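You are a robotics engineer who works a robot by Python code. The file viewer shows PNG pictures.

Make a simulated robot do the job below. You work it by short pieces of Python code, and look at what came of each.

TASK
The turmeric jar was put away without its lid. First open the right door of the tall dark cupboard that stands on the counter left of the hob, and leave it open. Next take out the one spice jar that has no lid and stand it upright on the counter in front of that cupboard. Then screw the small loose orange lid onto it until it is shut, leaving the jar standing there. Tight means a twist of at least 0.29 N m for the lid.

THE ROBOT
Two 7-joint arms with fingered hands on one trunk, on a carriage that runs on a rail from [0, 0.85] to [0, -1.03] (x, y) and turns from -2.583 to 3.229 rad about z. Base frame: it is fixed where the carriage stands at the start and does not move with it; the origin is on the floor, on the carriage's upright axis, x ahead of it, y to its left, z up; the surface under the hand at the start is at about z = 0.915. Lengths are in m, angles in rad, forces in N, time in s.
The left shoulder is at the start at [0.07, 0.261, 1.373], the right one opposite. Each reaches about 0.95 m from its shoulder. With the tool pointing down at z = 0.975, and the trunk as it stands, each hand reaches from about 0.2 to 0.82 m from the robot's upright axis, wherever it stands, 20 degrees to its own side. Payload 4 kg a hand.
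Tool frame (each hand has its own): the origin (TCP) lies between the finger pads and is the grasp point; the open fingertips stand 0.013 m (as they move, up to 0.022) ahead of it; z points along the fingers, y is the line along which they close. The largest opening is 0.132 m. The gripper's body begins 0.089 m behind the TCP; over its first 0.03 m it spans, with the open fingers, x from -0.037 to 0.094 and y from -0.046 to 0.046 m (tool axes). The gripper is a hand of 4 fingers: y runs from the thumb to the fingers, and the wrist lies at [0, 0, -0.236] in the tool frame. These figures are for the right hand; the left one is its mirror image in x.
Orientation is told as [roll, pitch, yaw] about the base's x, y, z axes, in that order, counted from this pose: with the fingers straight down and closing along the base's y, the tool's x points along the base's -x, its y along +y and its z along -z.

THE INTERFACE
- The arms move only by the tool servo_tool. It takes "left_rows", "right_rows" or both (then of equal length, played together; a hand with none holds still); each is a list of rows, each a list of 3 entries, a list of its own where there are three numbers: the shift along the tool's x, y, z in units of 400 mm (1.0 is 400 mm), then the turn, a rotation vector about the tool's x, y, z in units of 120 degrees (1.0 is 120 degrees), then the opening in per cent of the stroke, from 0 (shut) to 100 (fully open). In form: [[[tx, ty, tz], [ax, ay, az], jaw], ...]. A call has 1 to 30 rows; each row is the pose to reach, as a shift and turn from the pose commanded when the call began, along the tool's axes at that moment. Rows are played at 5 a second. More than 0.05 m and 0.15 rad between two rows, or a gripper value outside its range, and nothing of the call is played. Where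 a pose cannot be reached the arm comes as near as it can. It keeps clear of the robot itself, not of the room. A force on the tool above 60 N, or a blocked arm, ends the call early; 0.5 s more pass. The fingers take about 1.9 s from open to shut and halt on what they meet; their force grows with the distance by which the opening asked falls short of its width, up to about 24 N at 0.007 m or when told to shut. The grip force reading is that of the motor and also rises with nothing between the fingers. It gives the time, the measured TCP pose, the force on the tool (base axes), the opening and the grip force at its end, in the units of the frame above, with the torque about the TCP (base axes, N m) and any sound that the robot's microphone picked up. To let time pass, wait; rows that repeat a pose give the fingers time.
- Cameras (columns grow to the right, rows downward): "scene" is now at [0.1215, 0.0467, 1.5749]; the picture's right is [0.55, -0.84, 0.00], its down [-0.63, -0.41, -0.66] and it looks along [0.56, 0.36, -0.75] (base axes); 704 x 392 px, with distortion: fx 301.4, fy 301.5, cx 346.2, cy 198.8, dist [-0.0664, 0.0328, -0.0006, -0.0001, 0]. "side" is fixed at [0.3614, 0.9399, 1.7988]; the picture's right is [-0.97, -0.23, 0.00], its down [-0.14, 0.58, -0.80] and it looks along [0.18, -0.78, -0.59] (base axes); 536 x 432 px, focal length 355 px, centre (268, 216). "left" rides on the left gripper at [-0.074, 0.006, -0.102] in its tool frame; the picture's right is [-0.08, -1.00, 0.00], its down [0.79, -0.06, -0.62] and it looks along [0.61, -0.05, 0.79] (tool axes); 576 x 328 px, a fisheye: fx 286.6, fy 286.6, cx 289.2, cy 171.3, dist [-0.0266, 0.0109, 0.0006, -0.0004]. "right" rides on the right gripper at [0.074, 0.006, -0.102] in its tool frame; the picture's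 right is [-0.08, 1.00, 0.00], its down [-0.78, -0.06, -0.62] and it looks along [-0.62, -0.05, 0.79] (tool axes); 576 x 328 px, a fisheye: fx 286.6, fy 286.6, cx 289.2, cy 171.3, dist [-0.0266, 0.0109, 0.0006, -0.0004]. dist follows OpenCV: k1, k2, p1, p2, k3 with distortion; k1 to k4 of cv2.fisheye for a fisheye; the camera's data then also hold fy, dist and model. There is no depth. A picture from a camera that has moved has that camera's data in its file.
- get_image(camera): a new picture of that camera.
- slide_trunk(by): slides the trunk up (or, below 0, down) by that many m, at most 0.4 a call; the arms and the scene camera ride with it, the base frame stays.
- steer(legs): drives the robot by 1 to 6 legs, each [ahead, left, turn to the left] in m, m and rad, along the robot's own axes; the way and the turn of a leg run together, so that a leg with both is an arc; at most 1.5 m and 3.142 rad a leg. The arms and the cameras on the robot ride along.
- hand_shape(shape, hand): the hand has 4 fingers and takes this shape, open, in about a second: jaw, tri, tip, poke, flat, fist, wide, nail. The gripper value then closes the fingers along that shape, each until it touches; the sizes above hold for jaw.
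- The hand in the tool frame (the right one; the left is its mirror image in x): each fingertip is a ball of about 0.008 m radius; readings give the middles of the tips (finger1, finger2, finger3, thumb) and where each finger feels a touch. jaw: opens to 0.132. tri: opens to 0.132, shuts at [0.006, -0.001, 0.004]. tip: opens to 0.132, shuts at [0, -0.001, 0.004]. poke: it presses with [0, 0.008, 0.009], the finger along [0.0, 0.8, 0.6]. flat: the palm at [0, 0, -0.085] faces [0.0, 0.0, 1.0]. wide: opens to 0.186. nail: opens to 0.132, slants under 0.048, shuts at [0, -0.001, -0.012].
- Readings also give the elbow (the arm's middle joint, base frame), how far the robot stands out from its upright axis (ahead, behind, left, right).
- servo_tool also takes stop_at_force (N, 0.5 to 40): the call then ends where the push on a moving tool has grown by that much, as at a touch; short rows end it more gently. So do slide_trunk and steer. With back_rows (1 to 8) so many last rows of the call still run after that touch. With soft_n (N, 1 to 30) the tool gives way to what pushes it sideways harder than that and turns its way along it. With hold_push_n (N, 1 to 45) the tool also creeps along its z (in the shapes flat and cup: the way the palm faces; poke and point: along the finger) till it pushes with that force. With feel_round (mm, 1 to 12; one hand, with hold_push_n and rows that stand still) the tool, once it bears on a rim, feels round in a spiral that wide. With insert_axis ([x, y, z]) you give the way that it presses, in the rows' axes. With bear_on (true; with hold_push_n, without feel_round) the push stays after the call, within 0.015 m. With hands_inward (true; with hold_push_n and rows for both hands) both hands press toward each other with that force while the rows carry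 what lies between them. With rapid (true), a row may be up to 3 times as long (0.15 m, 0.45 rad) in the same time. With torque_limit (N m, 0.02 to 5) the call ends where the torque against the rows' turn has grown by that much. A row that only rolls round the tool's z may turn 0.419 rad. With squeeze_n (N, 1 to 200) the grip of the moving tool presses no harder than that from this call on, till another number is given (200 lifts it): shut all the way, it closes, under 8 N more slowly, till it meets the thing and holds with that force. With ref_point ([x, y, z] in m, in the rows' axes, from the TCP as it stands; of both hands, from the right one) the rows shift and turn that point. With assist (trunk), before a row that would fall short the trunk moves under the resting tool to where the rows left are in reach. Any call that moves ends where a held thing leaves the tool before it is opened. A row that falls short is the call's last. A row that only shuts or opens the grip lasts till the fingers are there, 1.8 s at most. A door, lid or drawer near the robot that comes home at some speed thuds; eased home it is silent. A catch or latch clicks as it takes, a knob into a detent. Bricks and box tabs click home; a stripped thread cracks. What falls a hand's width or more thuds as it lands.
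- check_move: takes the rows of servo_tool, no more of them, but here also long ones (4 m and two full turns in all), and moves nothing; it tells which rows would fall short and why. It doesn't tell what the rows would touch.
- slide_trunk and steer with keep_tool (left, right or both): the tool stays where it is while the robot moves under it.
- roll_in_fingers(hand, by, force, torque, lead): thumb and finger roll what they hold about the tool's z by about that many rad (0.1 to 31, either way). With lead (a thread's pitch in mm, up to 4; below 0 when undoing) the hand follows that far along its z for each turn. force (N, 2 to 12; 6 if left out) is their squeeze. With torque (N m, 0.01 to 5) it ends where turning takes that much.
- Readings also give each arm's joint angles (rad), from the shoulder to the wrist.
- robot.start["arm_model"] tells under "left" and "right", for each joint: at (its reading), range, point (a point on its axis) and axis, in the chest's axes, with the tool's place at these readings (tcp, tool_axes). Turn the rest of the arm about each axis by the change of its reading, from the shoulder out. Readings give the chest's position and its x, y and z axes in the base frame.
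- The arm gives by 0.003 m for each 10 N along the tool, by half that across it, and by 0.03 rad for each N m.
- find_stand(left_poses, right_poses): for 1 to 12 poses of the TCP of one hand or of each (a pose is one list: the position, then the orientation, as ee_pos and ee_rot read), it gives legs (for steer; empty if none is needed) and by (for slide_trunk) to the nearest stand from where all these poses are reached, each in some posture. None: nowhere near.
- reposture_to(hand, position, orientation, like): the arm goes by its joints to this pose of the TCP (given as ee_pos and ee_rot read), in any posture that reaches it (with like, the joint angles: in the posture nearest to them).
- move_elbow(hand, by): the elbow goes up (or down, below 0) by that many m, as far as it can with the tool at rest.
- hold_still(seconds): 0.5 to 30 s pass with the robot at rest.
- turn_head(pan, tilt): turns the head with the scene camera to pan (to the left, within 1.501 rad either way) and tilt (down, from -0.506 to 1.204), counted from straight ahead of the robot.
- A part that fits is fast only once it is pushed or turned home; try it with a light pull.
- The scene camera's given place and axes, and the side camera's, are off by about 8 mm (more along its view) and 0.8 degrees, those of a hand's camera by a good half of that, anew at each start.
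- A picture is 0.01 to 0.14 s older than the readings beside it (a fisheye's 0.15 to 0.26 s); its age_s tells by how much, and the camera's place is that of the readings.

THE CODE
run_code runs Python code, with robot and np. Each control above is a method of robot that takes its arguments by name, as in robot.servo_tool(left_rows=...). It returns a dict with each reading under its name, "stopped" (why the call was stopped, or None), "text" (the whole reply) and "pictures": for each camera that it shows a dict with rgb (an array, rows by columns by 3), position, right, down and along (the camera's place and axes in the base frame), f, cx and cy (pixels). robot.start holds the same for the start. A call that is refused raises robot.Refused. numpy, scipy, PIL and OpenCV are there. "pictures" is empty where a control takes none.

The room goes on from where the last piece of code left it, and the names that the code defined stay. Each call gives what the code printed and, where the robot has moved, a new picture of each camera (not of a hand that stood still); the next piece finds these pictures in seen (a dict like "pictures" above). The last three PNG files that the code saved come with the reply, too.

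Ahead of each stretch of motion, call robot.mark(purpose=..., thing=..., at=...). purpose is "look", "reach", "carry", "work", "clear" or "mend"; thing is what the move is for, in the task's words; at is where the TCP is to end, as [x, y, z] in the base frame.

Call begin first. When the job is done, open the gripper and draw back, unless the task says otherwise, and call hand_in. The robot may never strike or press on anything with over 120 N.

Request:
begin()

```text
The code runs in /workdir/runs/start0.
t: 0.0
left_ee_pos: [0.3517, 0.2108, 1.5811]
left_ee_rot: [-0.003, 0.0, 0.002]
left_force: [1.6, -0.8, 0.2]
left_wrist_torque: [-0.02, -0.01, 0.01]
left_opening: 0.1317
left_finger_force: 0.0
left_shape: jaw
left_fingertips: [[-0.0232, 0.0741, 0.0048], [-0.0004, 0.0736, 0.0054], [0.0235, 0.0741, 0.0046], [-0.0002, -0.076, 0.0041]]
left_joint angles: [2.728, 0.654, -1.925, 1.51, -0.682, 2.011, -0.675]
left_elbow: [0.2033, 0.465, 1.657]
right_ee_pos: [0.3957, -0.1082, 1.536]
right_ee_rot: [0.003, 0.0, -0.003]
right_force: [0.0, 0.0, 0.4]
right_wrist_torque: [-0.02, -0.04, 0.01]
right_opening: 0.1319
right_finger_force: 0.1
right_shape: jaw
right_fingertips: [[0.023, 0.0738, 0.0051], [-0.0002, 0.0737, 0.0052], [-0.0231, 0.0739, 0.0054], [-0.0005, -0.0751, 0.0034]]
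right_joint angles: [2.292, 0.461, -1.21, 1.751, 2.417, -2.011, 0.047]
right_elbow: [0.3217, -0.3984, 1.6113]
trunk travel left (down, up): [-0.85, 0.09]
robot x, y, heading: [0.0, 0.0006, 0.001]
stands out: [0.457, 0.218, 1.06, 1.24]
chest position: [-0.0007, 0.0003, 1.3728]
chest axes: [[1.0, 0.0, 0.0], [0.0, 1.0, 0.0], [0.0, 0.0, 1.0]]
head pan, tilt: [0.578, 0.846]
at 0 s; pictures: scene, right, left, side
```

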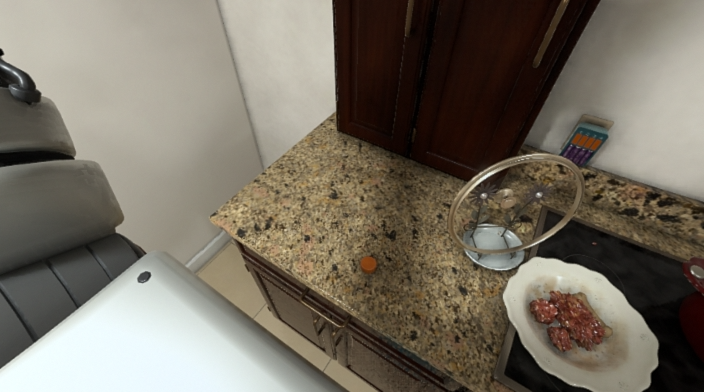

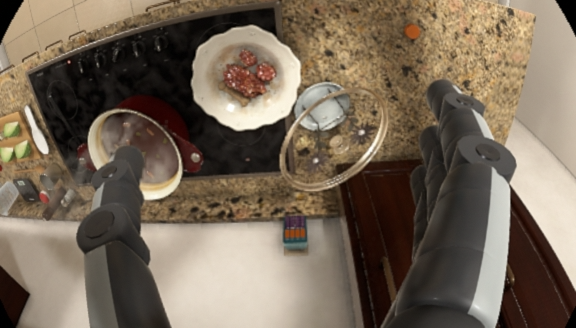

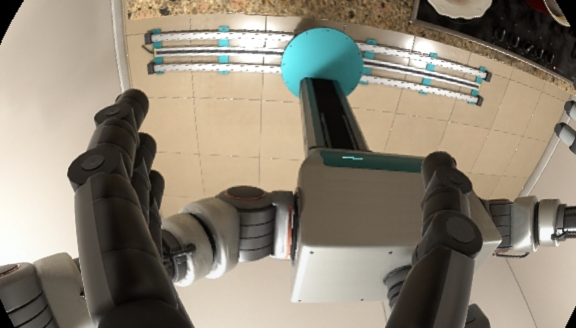

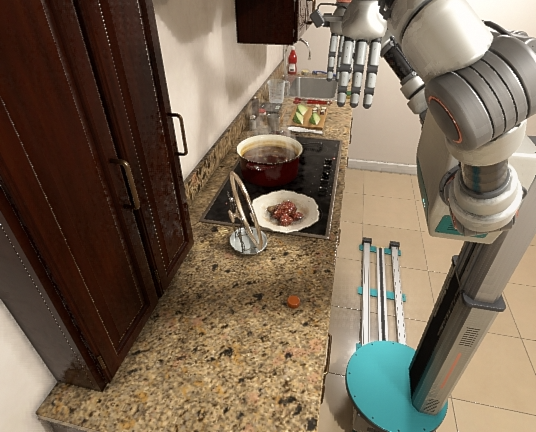

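```python
import cv2, json
from PIL import Image
S=robot.start
print(S.keys())
for k,v in S['pictures'].items():
    print(k,{a:(b if a!='rgb' else b.shape) for a,b in v.items()})
print(S['arm_model'])
def save(p,name,scale=2,box=None):
    im=Image.fromarray(p['rgb'])
    if box: im=im.crop(box)
    im=im.resize((int(im.width*scale),int(im.height*scale)),Image.BICUBIC)
    im.save(name)
save(S['pictures']['scene'],'a.png',2.5)
save(S['pictures']['side'],'b.png',3)
save(S['pictures']['right'],'c.png',3)
```

```text
dict_keys(['stopped', 'text', 't', 'left_ee_pos', 'left_ee_rot', 'left_force', 'left_wrist_torque', 'left_opening', 'left_finger_force', 'left_shape', 'left_fingertips', 'left_joint angles', 'left_elbow', 'right_ee_pos', 'right_ee_rot', 'right_force', 'right_wrist_torque', 'right_opening', 'right_finger_force', 'right_shape', 'right_fingertips', 'right_joint angles', 'right_elbow', 'trunk travel left (down, up)', 'robot x, y, heading', 'stands out', 'chest position', 'chest axes', 'head pan, tilt', 'pictures', 'arm_model'])
scene {'position': array([0.1215, 0.0467, 1.5749]), 'right': array([ 0.5461, -0.8377,  0.    ]), 'down': array([-0.627 , -0.4087, -0.6632]), 'along': array([ 0.5556,  0.3622, -0.7484]), 'f': 301.4, 'cx': 346.2, 'cy': 198.8, 'fy': 301.5, 'dist': array([-0.0664,  0.0328, -0.0006, -0.0001,  0.    ]), 'model': 'radial', 'age_s': 0.041, 'rgb': (392, 704, 3)}
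right {'position': array([ 0.3216, -0.1023,  1.6378]), 'right': array([0.0774, 0.997 , 0.0021]), 'down': array([ 0.7839, -0.0622,  0.6177]), 'along': array([ 0.6159, -0.0462, -0.7864]), 'f': 286.6, 'cx': 289.2, 'cy': 171.3, 'fy': 286.6, 'dist': array([-0.0266,  0.0109,  0.0006, -0.0004]), 'model': 'fisheye', 'age_s': 0.241, 'rgb': (328, 576, 3)}
left {'position': array([0.426 , 0.2155, 1.6838]), 'right': array([ 0.0786, -0.9969,  0.0021]), 'down': array([-0.7854, -0.0606,  0.6159]), 'along': array([-0.6138, -0.05  , -0.7878]), 'f': 286.6, 'cx': 289.2, 'cy': 171.3, 'fy': 286.6, 'dist': array([-0.0266,  0.0109,  0.0006, -0.0004]), 'model': 'fisheye', 'age_s': 0.228, 'rgb': (328, 576, 3)}
side {'position': array([0.3614, 0.9399, 1.7988]), 'right': array([-0.9735, -0.2288,  0.    ]), 'down': array([-0.136 ,  0.5785, -0.8042]), 'along': array([ 0.184 , -0.7829, -0.5943]), 'f': 355.3, 'cx': 268.0, 'cy': 216.0, 'age_s': 0.064, 'rgb': (432, 536, 3)}
{'left': {'at': [2.72778, 0.65415, -1.92562, 1.50971, -0.6819, 2.00992, -0.67457], 'range': [[-1.15192, 2.96706], [-0.40143, 2.56563], [-2.56563, 2.56563], [0.03491, 2.51327], [-2.86234, 2.86234], [-2.00713, 2.00713], [-3.00197, 3.00197]], 'point': [[0.07, 0.1879, 0.0], [0.07, 0.261, 0.0], [0.1057, 0.329, 0.0812], [0.206, 0.4644, 0.2827], [0.2748, 0.4102, 0.3498], [0.3515, 0.2112, 0.4456], [0.3515, 0.2111, 0.3906]], 'axis': [[0.0, -1.0, 0.0], [-0.9156, 0.0, 0.402], [-0.3191, -0.6084, -0.7267], [0.7736, 0.2758, -0.5706], [-0.566, 0.7056, -0.4263], [0.7802, 0.6255, -0.0005], [-0.0004, 0.0013, 1.0]], 'slides': [False, False, False, False, False, False, False], 'tcp': [0.3516, 0.2109, 0.2093], 'tool_axes': [[-1.0, -0.0012, -0.0004], [-0.0012, 1.0, -0.0013], [0.0004, -0.0013, -1.0]]}, 'right': {'at': [2.29127, 0.46094, -1.20969, 1.74987,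 2.41676, -2.0101, 0.0466], 'range': [[-1.15192, 2.96706], [-0.40143, 2.56563], [-2.56563, 2.56563], [0.03491, 2.51327], [-2.86234, 2.86234], [-2.00713, 2.00713], [-3.00197, 3.00197]], 'point': [[0.07, -0.188, 0.0], [0.07, -0.2611, 0.0], [0.1452, -0.3108, 0.066], [0.3233, -0.4005, 0.2371], [0.3401, -0.314, 0.3034], [0.3954, -0.108, 0.3992], [0.3954, -0.108, 0.3442]], 'axis': [[0.0, -1.0, 0.0], [0.6598, 0.0, -0.7514], [0.673, -0.4448, 0.5909], [-0.7353, -0.3164, 0.5993], [-0.0416, 0.9037, 0.4261], [0.999, 0.0457, 0.0006], [0.0006, 0.001, -1.0]], 'slides': [False, False, False, False, False, False, False], 'tcp': [0.3955, -0.1078, 0.1628], 'tool_axes': [[-1.0, 0.001, -0.0006], [0.001, 1.0, 0.001], [0.0006, 0.001, -1.0]]}}
at 0 s; pictures: a.png, b.png, c.png
```

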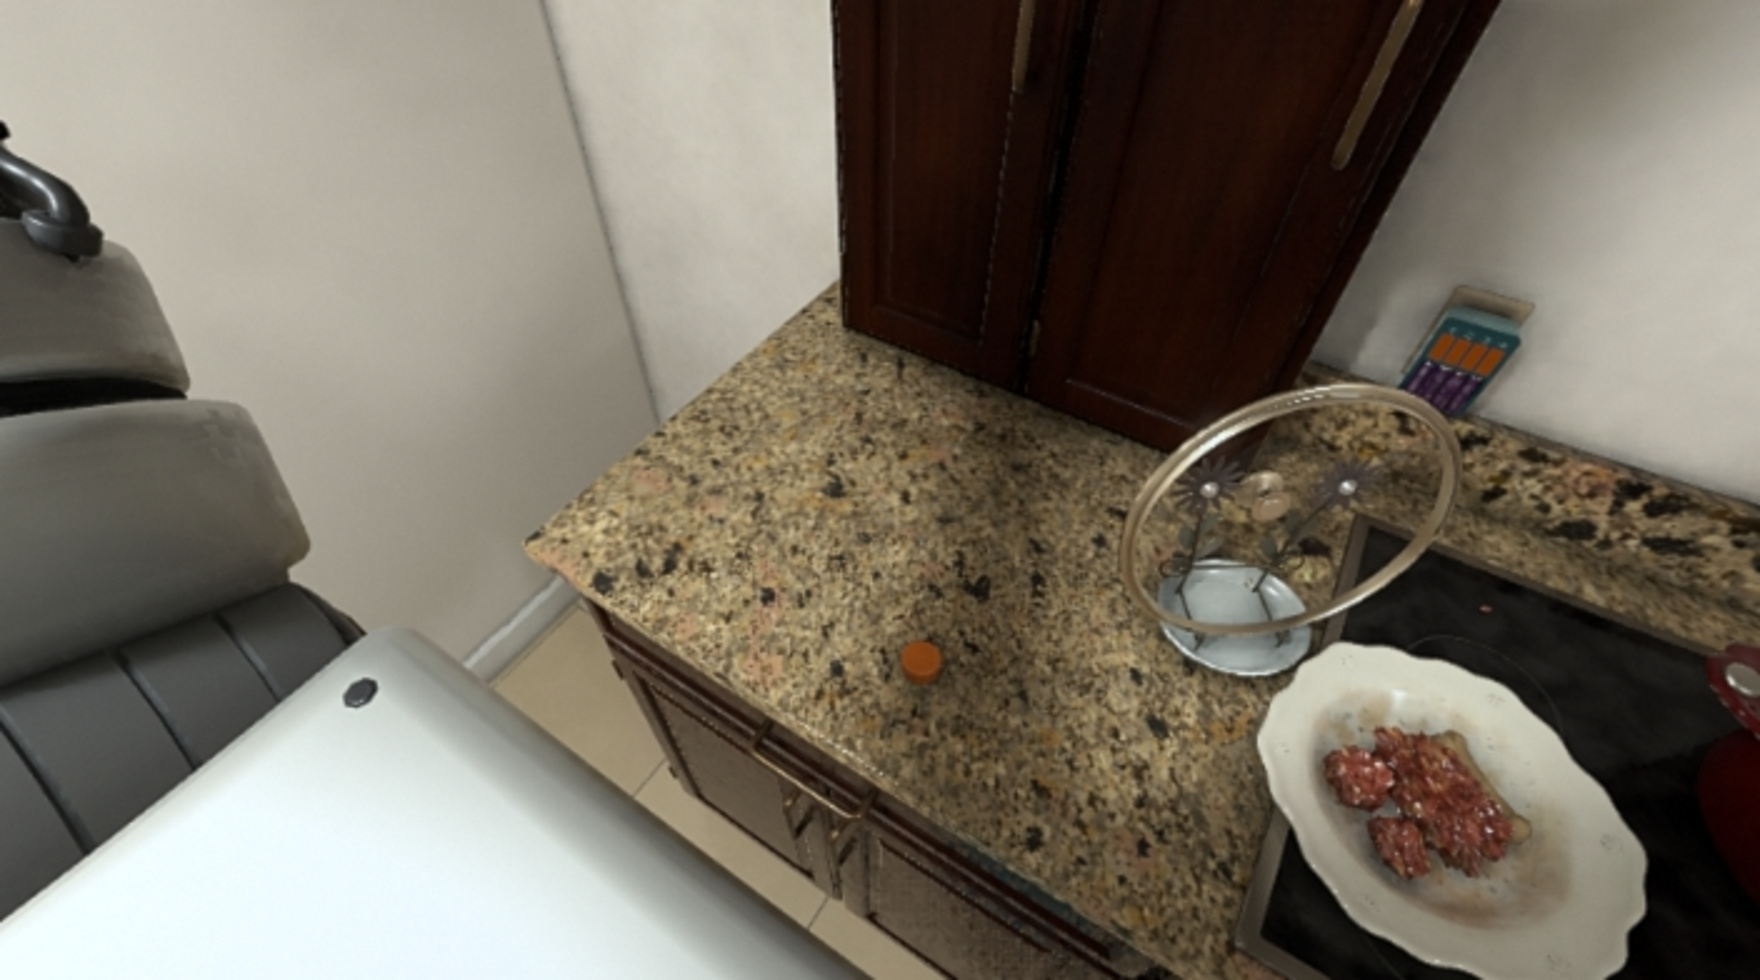

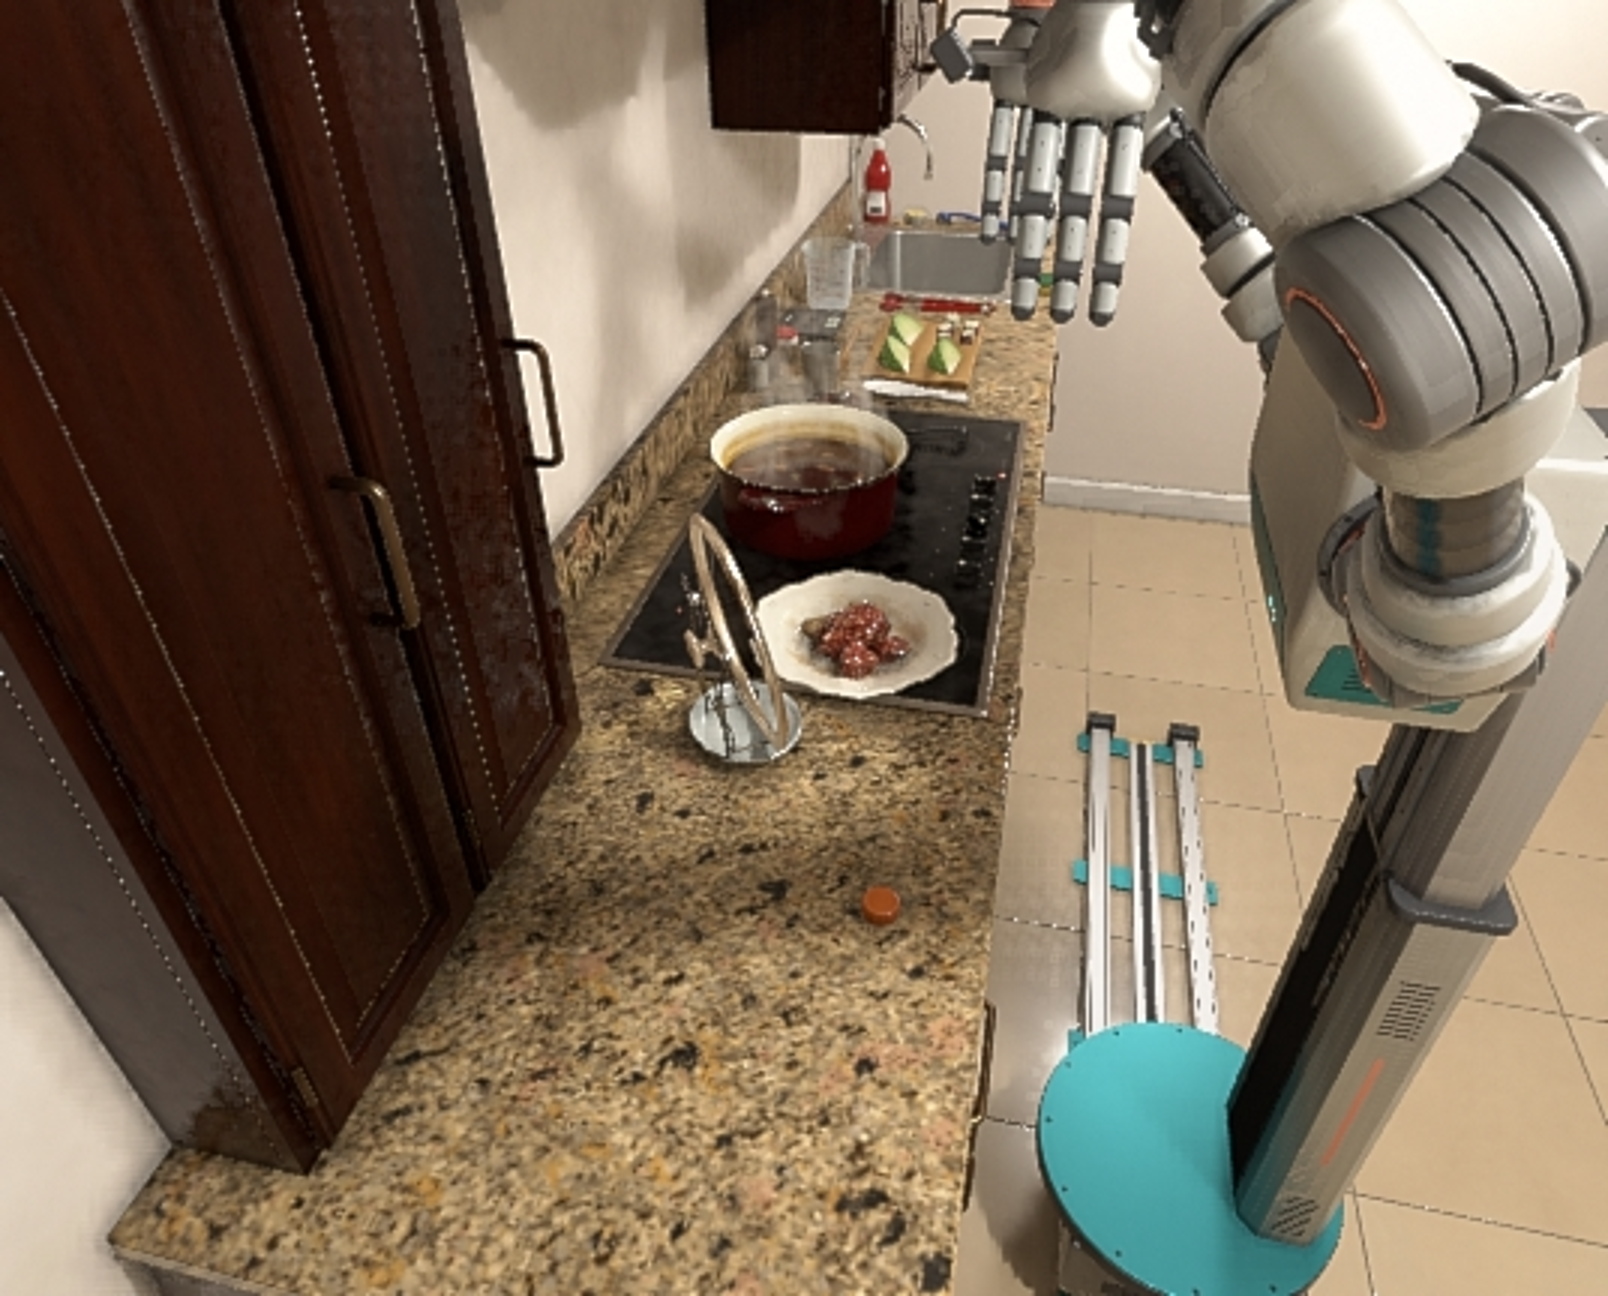

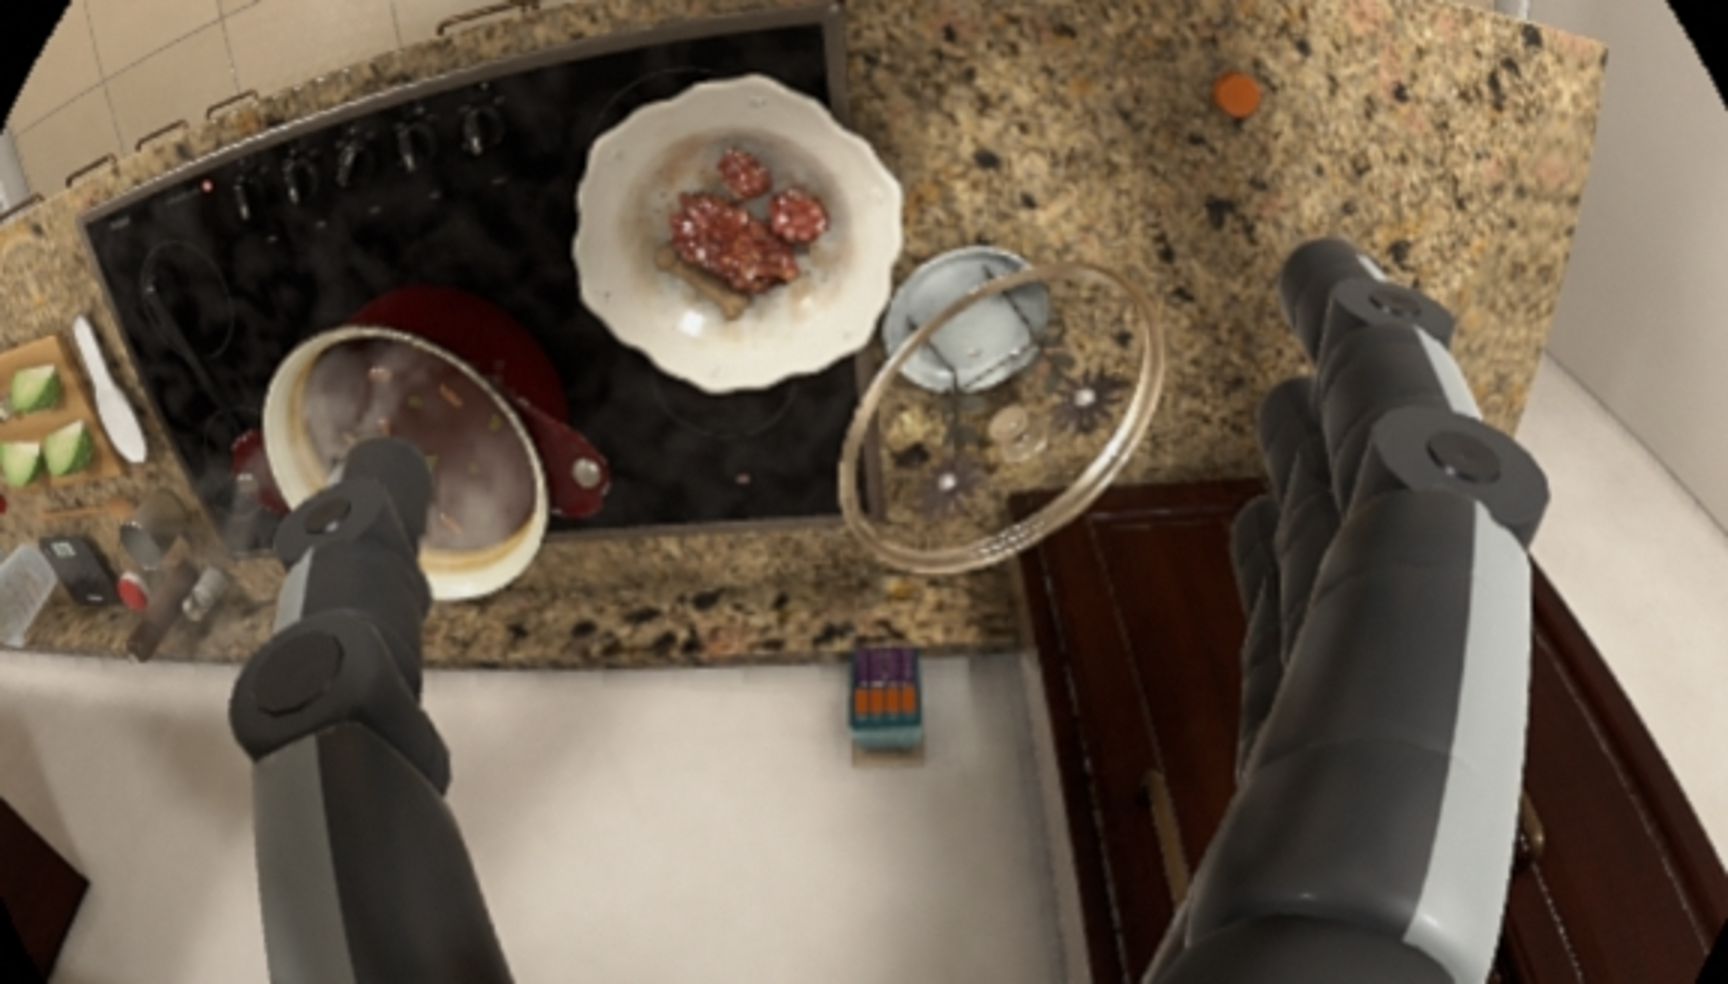

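```python
from scipy.spatial.transform import Rotation as Rot
np.set_printoptions(precision=4,suppress=True,linewidth=160)
def KD(p):
    return np.array([[p['f'],0,p['cx']],[0,p.get('fy',p['f']),p['cy']],[0,0,1.]]), np.array(p.get('dist',np.zeros(5)),float)
def Rc(p): return np.array([p['right'],p['down'],p['along']]).T
def ray(p,u,v):
    K,D=KD(p); pt=np.array([[[u,v]]],float)
    if p.get('model')=='fisheye': q=cv2.fisheye.undistortPoints(pt,K,D)[0,0]
    else: q=cv2.undistortPointsIter(pt,K,D,None,None,(3,50,1e-9))[0,0]
    d=Rc(p)@np.array([q[0],q[1],1]); return np.array(p['position']),d/np.linalg.norm(d)
def proj(p,X):
    X=np.atleast_2d(np.array(X,float)); K,D=KD(p)
    c=(X-p['position'])@Rc(p)
    if p.get('model')=='fisheye':
        r=np.hypot(c[:,0],c[:,1]); th=np.arctan2(r,c[:,2]); td=th*(1+D[0]*th**2+D[1]*th**4+D[2]*th**6+D[3]*th**8)
        s=td/np.maximum(r,1e-9); return np.c_[K[0,0]*c[:,0]*s+K[0,2],K[1,1]*c[:,1]*s+K[1,2]]
    return cv2.projectPoints(c.reshape(-1,1,3),np.zeros(3),np.zeros(3),K,D)[0].reshape(-1,2)
def onp(p,u,v,val,ax=2):
    o,d=ray(p,u,v); return o+d*(val-o[ax])/d[ax]
def tri(*obs):
    A=np.zeros((3,3));b=np.zeros(3);rs=[]
    for p,u,v in obs:
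        o,d=ray(p,u,v);M=np.eye(3)-np.outer(d,d);A+=M;b+=M@o;rs.append((o,M))
    X=np.linalg.solve(A,b); return X,np.array([np.linalg.norm(M@(X-o)) for o,M in rs])
P0=S['pictures']; sc,sd,rt=P0['scene'],P0['side'],P0['right']
print('lid',tri((sc,922/2.5,659/2.5),(sd,881/3,901/3),(rt,1237/3,94/3)))
print('handleR bottom',tri((sc,1340/2.5,163/2.5),(sd,556/3,462/3),(rt,1155/3,775/3)))
print('handleL bottom',tri((sc,1019/2.5,89/2.5),(sd,412/3,622/3)))
print('counter corner', tri((sc,526/2.5,545/2.5),(rt,1606/3,47/3)))
for n,(u,v) in dict(cabL=(845,328),cabM=(1024,395),cabR=(1245,478),hinge=(1034,338)).items(): print(n,onp(sc,u/2.5,v/2.5,0.915))
for n,(u,v) in dict(cabL=(310,1172),doorLL=(335,1140),cabM=(487,885),cabR=(580,735),back=(175,1146)).items(): print(n,onp(sd,u/3,v/3,0.915))
print('cabR rt',onp(rt,1008/3,495/3,0.915))
print('flower1',tri((sc,1210/2.5,490/2.5),(rt,1085/3,397/3)))
print('flower2',tri((sc,1347/2.5,487/2.5),(rt,948/3,482/3)))
print('dish',tri((sc,1235/2.5,617/2.5),(rt,965/3,320/3),(sd,745/3,722/3)))
def gam(p,g=0.5):
    q=dict(p); q['rgb']=(255*(p['rgb']/255.)**g).astype(np.uint8); return q
save(gam(sc),'a.png',5,(320,0,620,220))
save(gam(sd),'b.png',4,(0,60,300,420))
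save(gam(rt),'c.png',5,(260,60,576,328))
```

```text
lid (array([0.4512, 0.2035, 0.929 ]), array([0.006 , 0.0023, 0.0052]))
handleR bottom (array([0.8218, 0.0553, 1.3147]), array([0.0055, 0.002 , 0.0051]))
handleL bottom (array([0.8253, 0.3335, 1.3096]), array([0.0003, 0.0003]))
counter corner (array([0.3321, 0.6144, 0.9567]), array([0.0053, 0.0053]))
cabL [0.8722 0.5719 0.915 ]
cabM [0.8794 0.2881 0.915 ]
cabR [ 0.889  -0.0037  0.915 ]
hinge [1.0026 0.3295 0.915 ]
cabL [0.8689 0.5894 0.915 ]
doorLL [0.8645 0.5598 0.915 ]
cabM [0.8681 0.2697 0.915 ]
cabR [0.8669 0.0191 0.915 ]
back [0.9946 0.5959 0.915 ]
cabR rt [0.874  0.0058 0.915 ]
flower1 (array([0.6458, 0.0338, 1.0984]), array([0.0016, 0.0016]))
flower2 (array([ 0.7192, -0.0695,  1.0955]), array([0.0007, 0.0007]))
dish (array([ 0.6661, -0.0408,  0.9276]), array([0.0054, 0.0053, 0.0024]))
at 0 s; pictures: a.png, b.png, c.png
```

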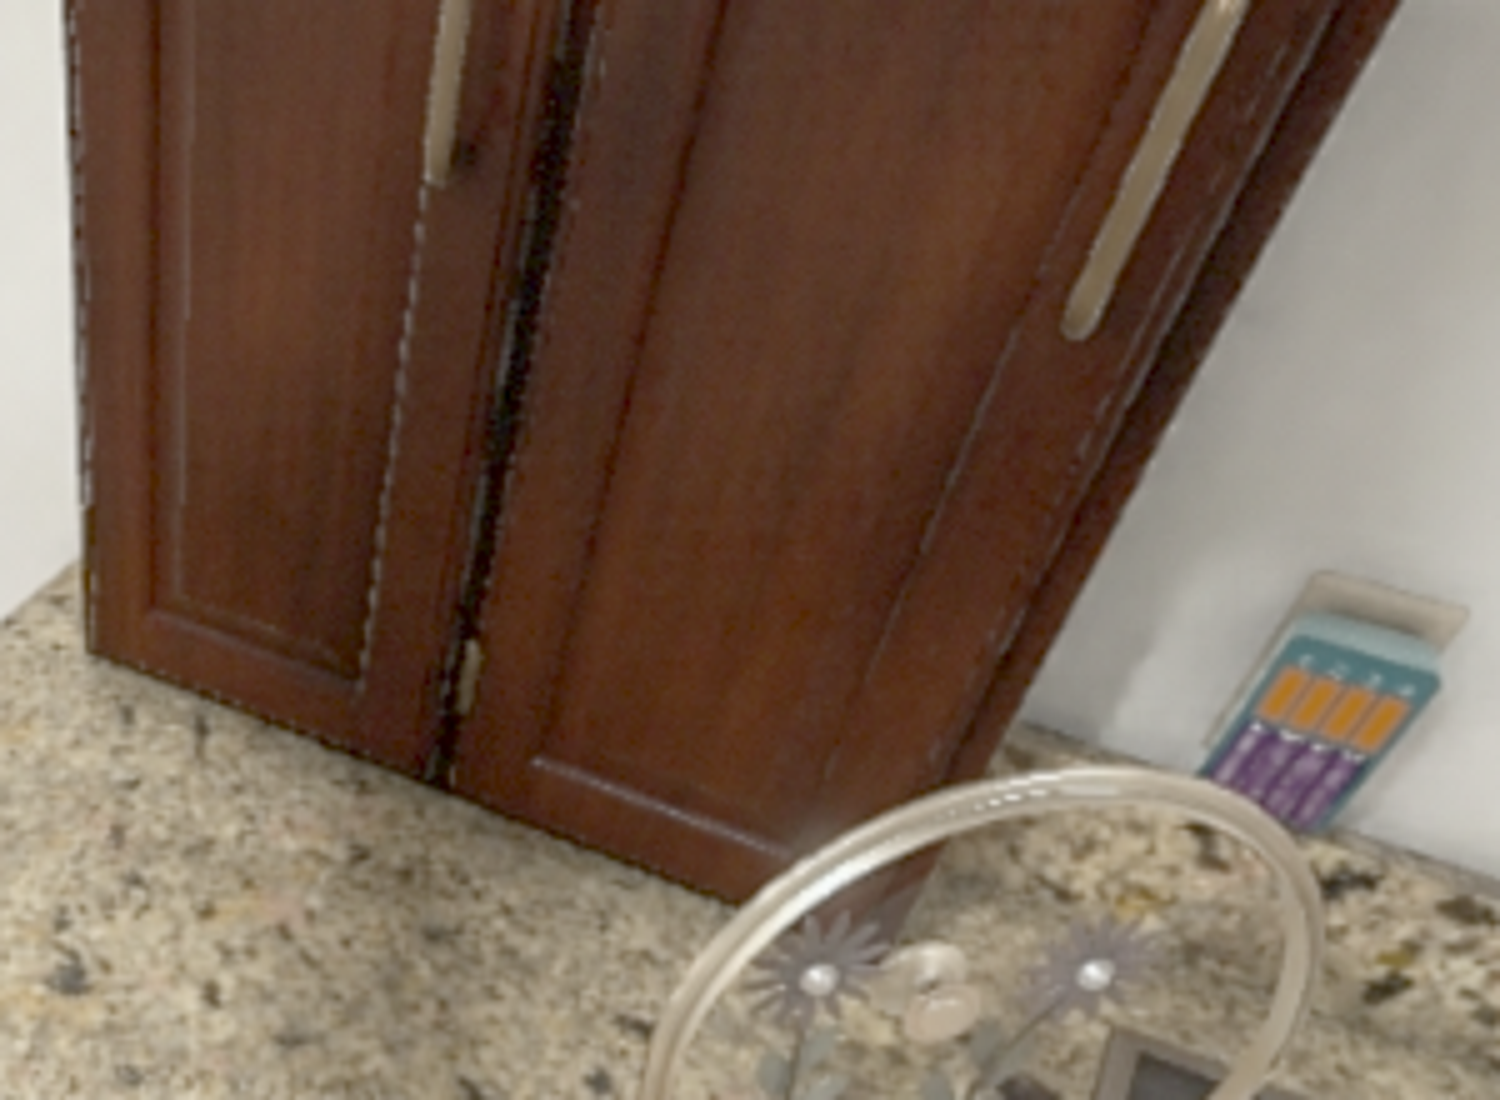

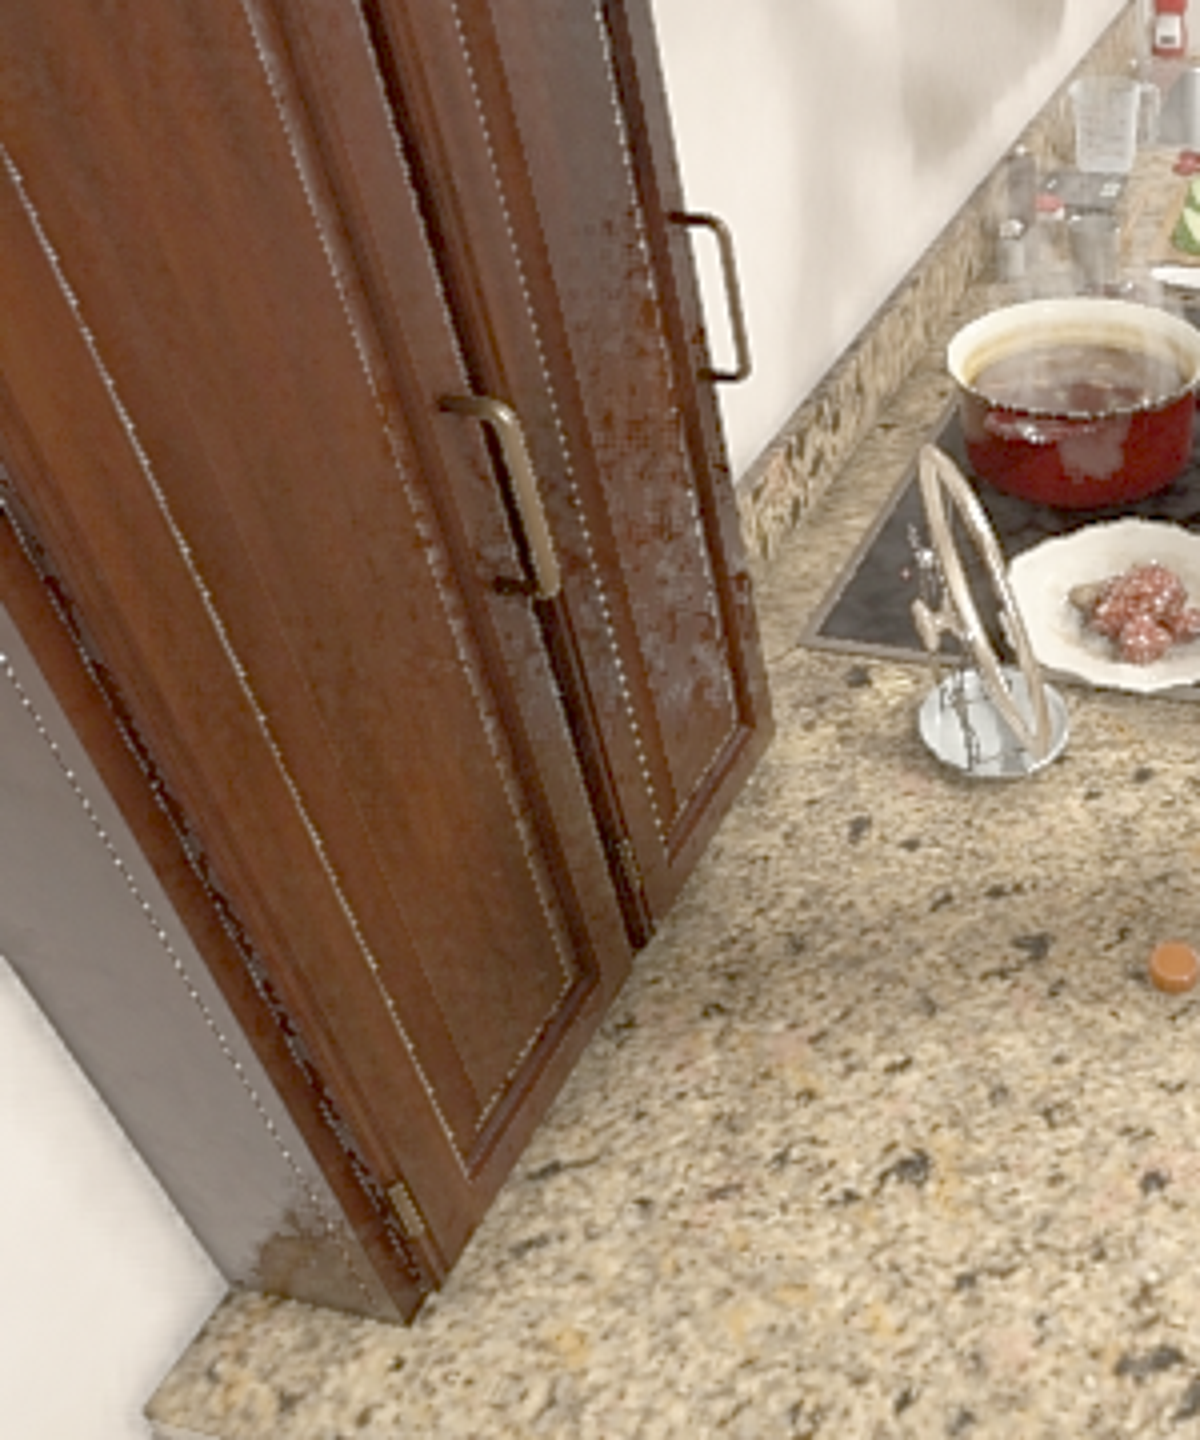

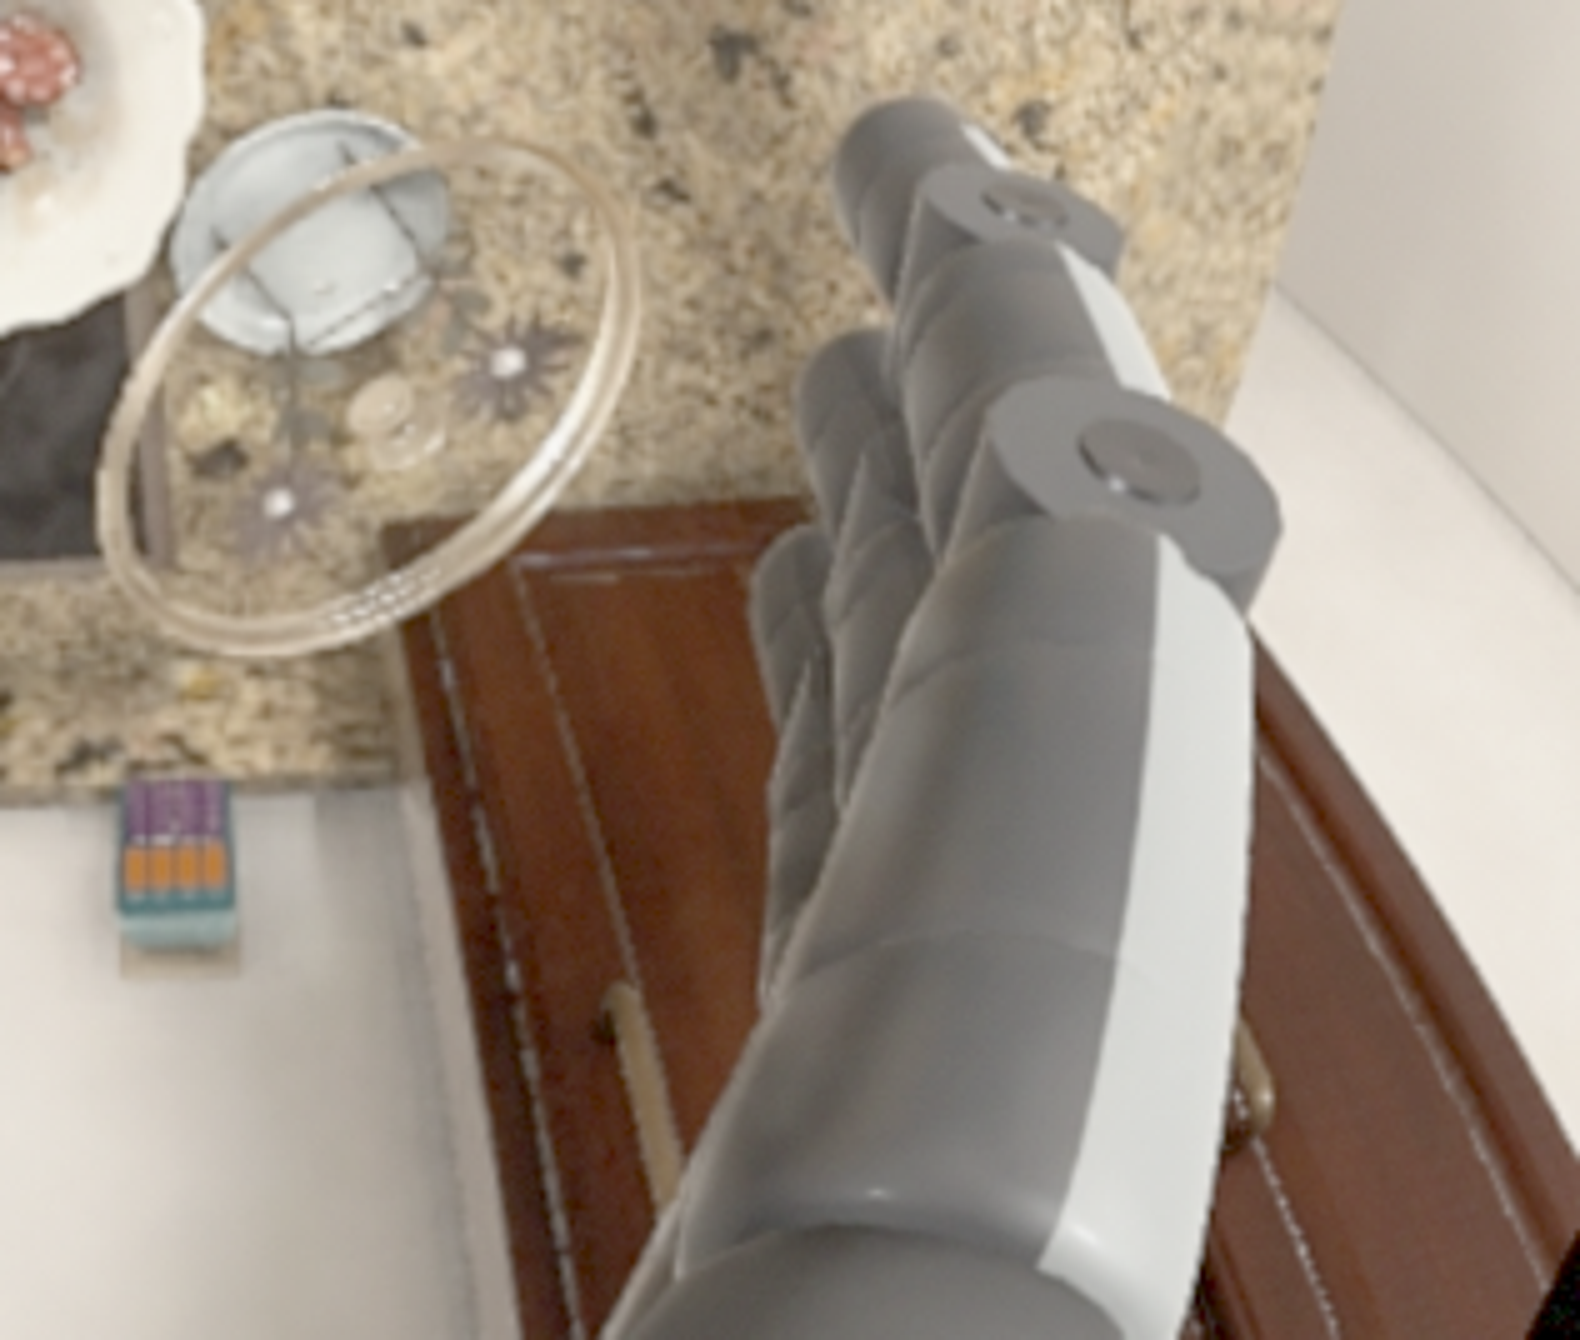

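```python
from scipy.optimize import least_squares
print('handleR top',onp(sd,(722/4),60+218/4,0.056,1),'bottom',onp(sd,744/4,60+374/4,0.056,1),'foot top',onp(sd,670/4,60+218/4,0.056,1),'foot bot',onp(sd,700/4,60+375/4,0.056,1))
print('hinge',tri((sc,320+470/5,680/5),(sd,630/4,60+868/4)))
print('panel corner',tri((sc,320+530/5,762/5),(sd,668/4,60+858/4)))
print('panel cornerR',tri((rt,260+515/5,60+555/5),(sd,752/4,60+727/4)))
print('panel cornerL-door L',tri((sc,320+150/5,614/5),(sd,468/4,60+1183/4)))
print('panel cornerL-door R',tri((sc,320+360/5,692/5),(sd,597/4,60+978/4)))
print('wall corner floor',onp(sc,560/2.5,600/2.5,0.0),onp(sc,490/2.5,680/2.5,0.0))
print('counter edge',onp(sc,526/2.5,545/2.5,0.915),onp(sc,1150/2.5,950/2.5,0.915),onp(sd,990/3,1000/3,0.915),onp(rt,1606/3,47/3,0.915))
AM=S['arm_model']
R0=np.diag([-1.,1,-1])
def rpy2R(r): return Rot.from_euler('xyz',r).as_matrix()@R0
def R2rpy(R): return Rot.from_matrix(R@R0.T).as_euler('xyz')
def fk(h,q,chest=np.zeros(3),yaw=0.):
    m=AM[h]; R=np.eye(3); t=np.zeros(3); pts=[]
    for i in range(7):
        a=np.array(m['axis'][i]);a=a/np.linalg.norm(a);p=np.array(m['point'][i])
        pts.append(R@p+t)
        Ri=Rot.from_rotvec(a*(q[i]-m['at'][i])).as_matrix()
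        t=t+R@(p-Ri@p); R=R@Ri
    Rz=Rot.from_euler('z',yaw).as_matrix()
    return Rz@(R@np.array(m['tcp'])+t)+chest, Rz@R@np.array(m['tool_axes']).T, np.array(pts)@Rz.T+chest
for h in ('left','right'):
    p,R,pts=fk(h,S[h+'_joint angles'],np.array(S['chest position'])); print(p,R2rpy(R),pts[3])
def ik(h,p,R,q0,chest,yaw=0.,w=0.01):
    rg=np.array(AM[h]['range']); q0=np.clip(q0,rg[:,0]+1e-3,rg[:,1]-1e-3)
    def f(q):
        a,B,_=fk(h,q,chest,yaw); return np.r_[(a-p)*3,Rot.from_matrix(B@R.T).as_rotvec(),w*(q-q0)]
    r=least_squares(f,q0,bounds=(rg[:,0],rg[:,1])); e=f(r.x); return r.x,np.linalg.norm(e[:3])/3,np.linalg.norm(e[3:6])
def Rhor(h,yaw=0.,pitch=0.):
    # fingers level along base x (turned by yaw, tipped down by pitch), hand camera on top
    B=np.array([[0,0,-1],[0,1,0],[1,0,0.]]).T if h=='left' else np.array([[0,0,1],[0,-1,0],[1,0,0.]]).T
    return Rot.from_euler('z',yaw).as_matrix()@Rot.from_euler('y',pitch).as_matrix()@B
H=np.array([0.86,0.285,0]); G=np.array([0.828,0.055,1.38])
for yb in (0.15,0.2,0.25,0.3):
    q=np.array(S['left_joint angles']); ch=np.array([0,yb,1.373]); print('yb',yb)
    for a in (0,20,45,70,95):
        th=-np.radians(a); p=H+Rot.from_euler('z',th).apply(G-H)
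        q,e1,e2=ik('left',p,Rhor('left',th-0.0),q,ch); print(a,q,round(e1,4),round(e2,4),fk('left',q,ch)[2][3])
```

```text
handleR top [0.8199 0.056  1.4375] bottom [0.8211 0.056  1.3176] foot top [0.8599 0.056  1.4341] foot bot [0.8575 0.056  1.3127]
hinge (array([0.8593, 0.2833, 1.0168]), array([0.0028, 0.0028]))
panel corner (array([0.8587, 0.2343, 0.9767]), array([0.0014, 0.0014]))
panel cornerR (array([0.8522, 0.0784, 0.9827]), array([0.001, 0.001]))
panel cornerL-door L (array([0.8628, 0.5193, 0.9709]), array([0.0061, 0.0061]))
panel cornerL-door R (array([0.8581, 0.3545, 0.977 ]), array([0.0047, 0.0047]))
wall corner floor [0.5806 1.2636 0.    ] [0.3344 1.231  0.    ]
counter edge [0.3433 0.6455 0.915 ] [ 0.3381 -0.076   0.915 ] [0.3298 0.2905 0.915 ] [0.3346 0.666  0.915 ]
[0.3506 0.2113 1.5822] [-0.0002 -0.0003  0.0001] [0.2052 0.4646 1.6556]
[ 0.3945 -0.1078  1.5355] [-0.0009 -0.0014 -0.0008] [ 0.3224 -0.4002  1.6101]
yb 0.15
0 [ 2.0367 -0.2666 -2.2093  0.9954 -2.5061  1.0063  0.351 ] 0.0001 0.0004 [0.3935 0.2886 1.5148]
20 [ 2.1563  0.0542 -2.1418  1.6111 -2.8578  0.9613  0.5769] 0.0 0.0001 [0.3906 0.4049 1.5653]
45 [ 1.7138  0.6765 -1.5508  1.9059 -2.8623  0.4545 -0.1526] 0.0001 0.0005 [0.3769 0.6198 1.4178]
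70 [ 1.9036  0.9039 -1.8272  1.7699 -2.8623 -0.3863 -0.084 ] 0.0 0.0002 [0.3129 0.685  1.4486]
95 [ 1.9049  0.8053 -1.9593  1.2154 -2.8623 -1.2999 -0.0532] 0.0001 0.0002 [0.3375 0.6596 1.4533]
yb 0.2
0 [ 1.9821 -0.4014 -2.2186  0.7737 -2.4301  0.961   0.2592] 0.0001 0.0004 [0.3829 0.2924 1.4889]
20 [ 2.1416 -0.0689 -2.1294  1.4852 -2.7924  0.9523  0.5556] 0.0001 0.0001 [0.3902 0.4088 1.5589]
45 [ 1.6738  0.5528 -1.5019  1.8548 -2.8623  0.5327 -0.1849] 0.0001 0.0006 [0.4015 0.6301 1.4094]
70 [ 1.858   0.8122 -1.7646  1.779  -2.8623 -0.2773 -0.087 ] 0.0 0.0002 [0.3389 0.7103 1.4461]
95 [ 1.8898  0.7566 -1.9219  1.2765 -2.8623 -1.186  -0.0572] 0.0001 0.0002 [0.3498 0.6954 1.4541]
yb 0.25
0 [ 1.76   -0.4014 -1.6949  0.6514 -2.8623  1.031  -0.0253] 0.0079 0.0144 [0.3956 0.3368 1.4315]
20 [ 1.9104 -0.055  -1.8178  1.363  -2.8623  1.0015  0.2085] 0.0001 0.0002 [0.4217 0.4602 1.4892]
45 [ 1.631   0.4264 -1.4514  1.7839 -2.8623  0.5936 -0.2328] 0.0001 0.0004 [0.4212 0.6368 1.3979]
70 [ 1.8216  0.71   -1.7147  1.7678 -2.8623 -0.1798 -0.0907] 0.0 0.0002 [0.3644 0.7304 1.4438]
95 [ 1.8708  0.6951 -1.8831  1.3144 -2.8623 -1.0818 -0.0592] 0.0001 0.0002 [0.3644 0.7267 1.454 ]
yb 0.3
0 [ 1.7627 -0.4014 -1.6579  0.6947 -2.8623  1.0247 -0.0489] 0.0388 0.0712 [0.3952 0.3867 1.4334]
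20 [ 1.8592 -0.1769 -1.7599  1.1969 -2.8623  0.9819  0.1343] 0.0 0.0001 [0.4181 0.4652 1.4702]
45 [ 1.5818  0.2973 -1.3937  1.6932 -2.8623  0.6364 -0.3025] 0.0001 0.0006 [0.4352 0.6407 1.3826]
70 [ 0.9451  0.3176 -0.6537  1.5835 -1.5407  0.7152 -2.1752] 0.0001 0.0007 [0.3762 0.6593 1.1824]
95 [ 0.9926  0.2945 -0.4699  1.203  -1.0658  1.3434 -2.671 ] 0.0001 0.0002 [0.3872 0.6556 1.1992]
at 0 s; pictures: none, as the robot has not moved
```

```python
def brief(r,hands=('left','right')):
    print('t',r['t'],'stopped',r['stopped'])
    for h in hands:
        print(h,'pos',r[h+'_ee_pos'],'rot',r[h+'_ee_rot'],'F',r[h+'_force'],'T',r[h+'_wrist_torque'],'open',r[h+'_opening'],'gf',r[h+'_finger_force'])
        print('   q',r[h+'_joint angles'],'elbow',r[h+'_elbow'])
    print('base',r['robot x, y, heading'],'chest',r['chest position'])
robot.mark(purpose='reach',thing='right door of the cupboard',at=[0.828,0.055,1.38])
r=robot.steer(legs=[[0,0.18,0]]); brief(r)
r=robot.turn_head(pan=-0.02,tilt=0.33); print(r['text'])
```

```text
t 2.1 stopped None
left pos [0.351, 0.3948, 1.5809] rot [-0.004, 0.0, 0.002] F [-0.1, 0.2, 0.5] T [-0.02, 0.0, -0.02] open 0.1317 gf 0.0
   q [2.728, 0.654, -1.925, 1.51, -0.682, 2.011, -0.675] elbow [0.2069, 0.6468, 1.6559]
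right pos [0.3954, 0.0753, 1.5355] rot [-0.001, 0.001, 0.0] F [-0.3, 0.4, -0.5] T [0.0, -0.01, 0.0] open 0.1319 gf 0.0
   q [2.292, 0.461, -1.21, 1.751, 2.417, -2.011, 0.047] elbow [0.3224, -0.2206, 1.6084]
base [-0.0011, 0.1781, 0.002] chest [0.0001, 0.1831, 1.373]
t: 3.5
left_ee_pos: [0.3516, 0.3925, 1.582]
left_ee_rot: [-0.003, 0.0, 0.002]
left_force: [1.1, 0.0, 0.0]
left_wrist_torque: [-0.03, -0.02, -0.02]
left_opening: 0.1317
left_finger_force: 0.1
left_shape: jaw
left_fingertips: [[-0.0232, 0.0741, 0.0048], [-0.0004, 0.0736, 0.0054], [0.0235, 0.0741, 0.0046], [-0.0002, -0.076, 0.0041]]
left_joint angles: [2.728, 0.654, -1.925, 1.51, -0.682, 2.011, -0.675]
left_elbow: [0.2069, 0.6468, 1.6559]
right_ee_pos: [0.3957, 0.0731, 1.5348]
right_ee_rot: [0.0, 0.001, 0.0]
right_force: [-0.2, 0.5, 0.4]
right_wrist_torque: [-0.04, 0.01, -0.02]
right_opening: 0.1319
right_finger_force: 0.0
right_shape: jaw
right_fingertips: [[0.023, 0.0738, 0.0051], [-0.0002, 0.0737, 0.0052], [-0.0231, 0.0739, 0.0054], [-0.0005, -0.0751, 0.0034]]
right_joint angles: [2.292, 0.461, -1.21, 1.751, 2.417, -2.011, 0.047]
right_elbow: [0.3243, -0.2181, 1.6105]
trunk travel left (down, up): [-0.85, 0.09]
robot x, y, heading: [-0.0011, 0.1782, 0.002]
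stands out: [0.457, 0.219, 0.88, 1.42]
chest position: [0.0002, 0.1814, 1.3725]
chest axes: [[1.0, 0.0002, 0.0], [-0.0002, 1.0, -0.0002], [0.0, 0.0002, 1.0]]
head pan, tilt: [-0.019, 0.332]
at 3 s; pictures: scene, right, left, side
```

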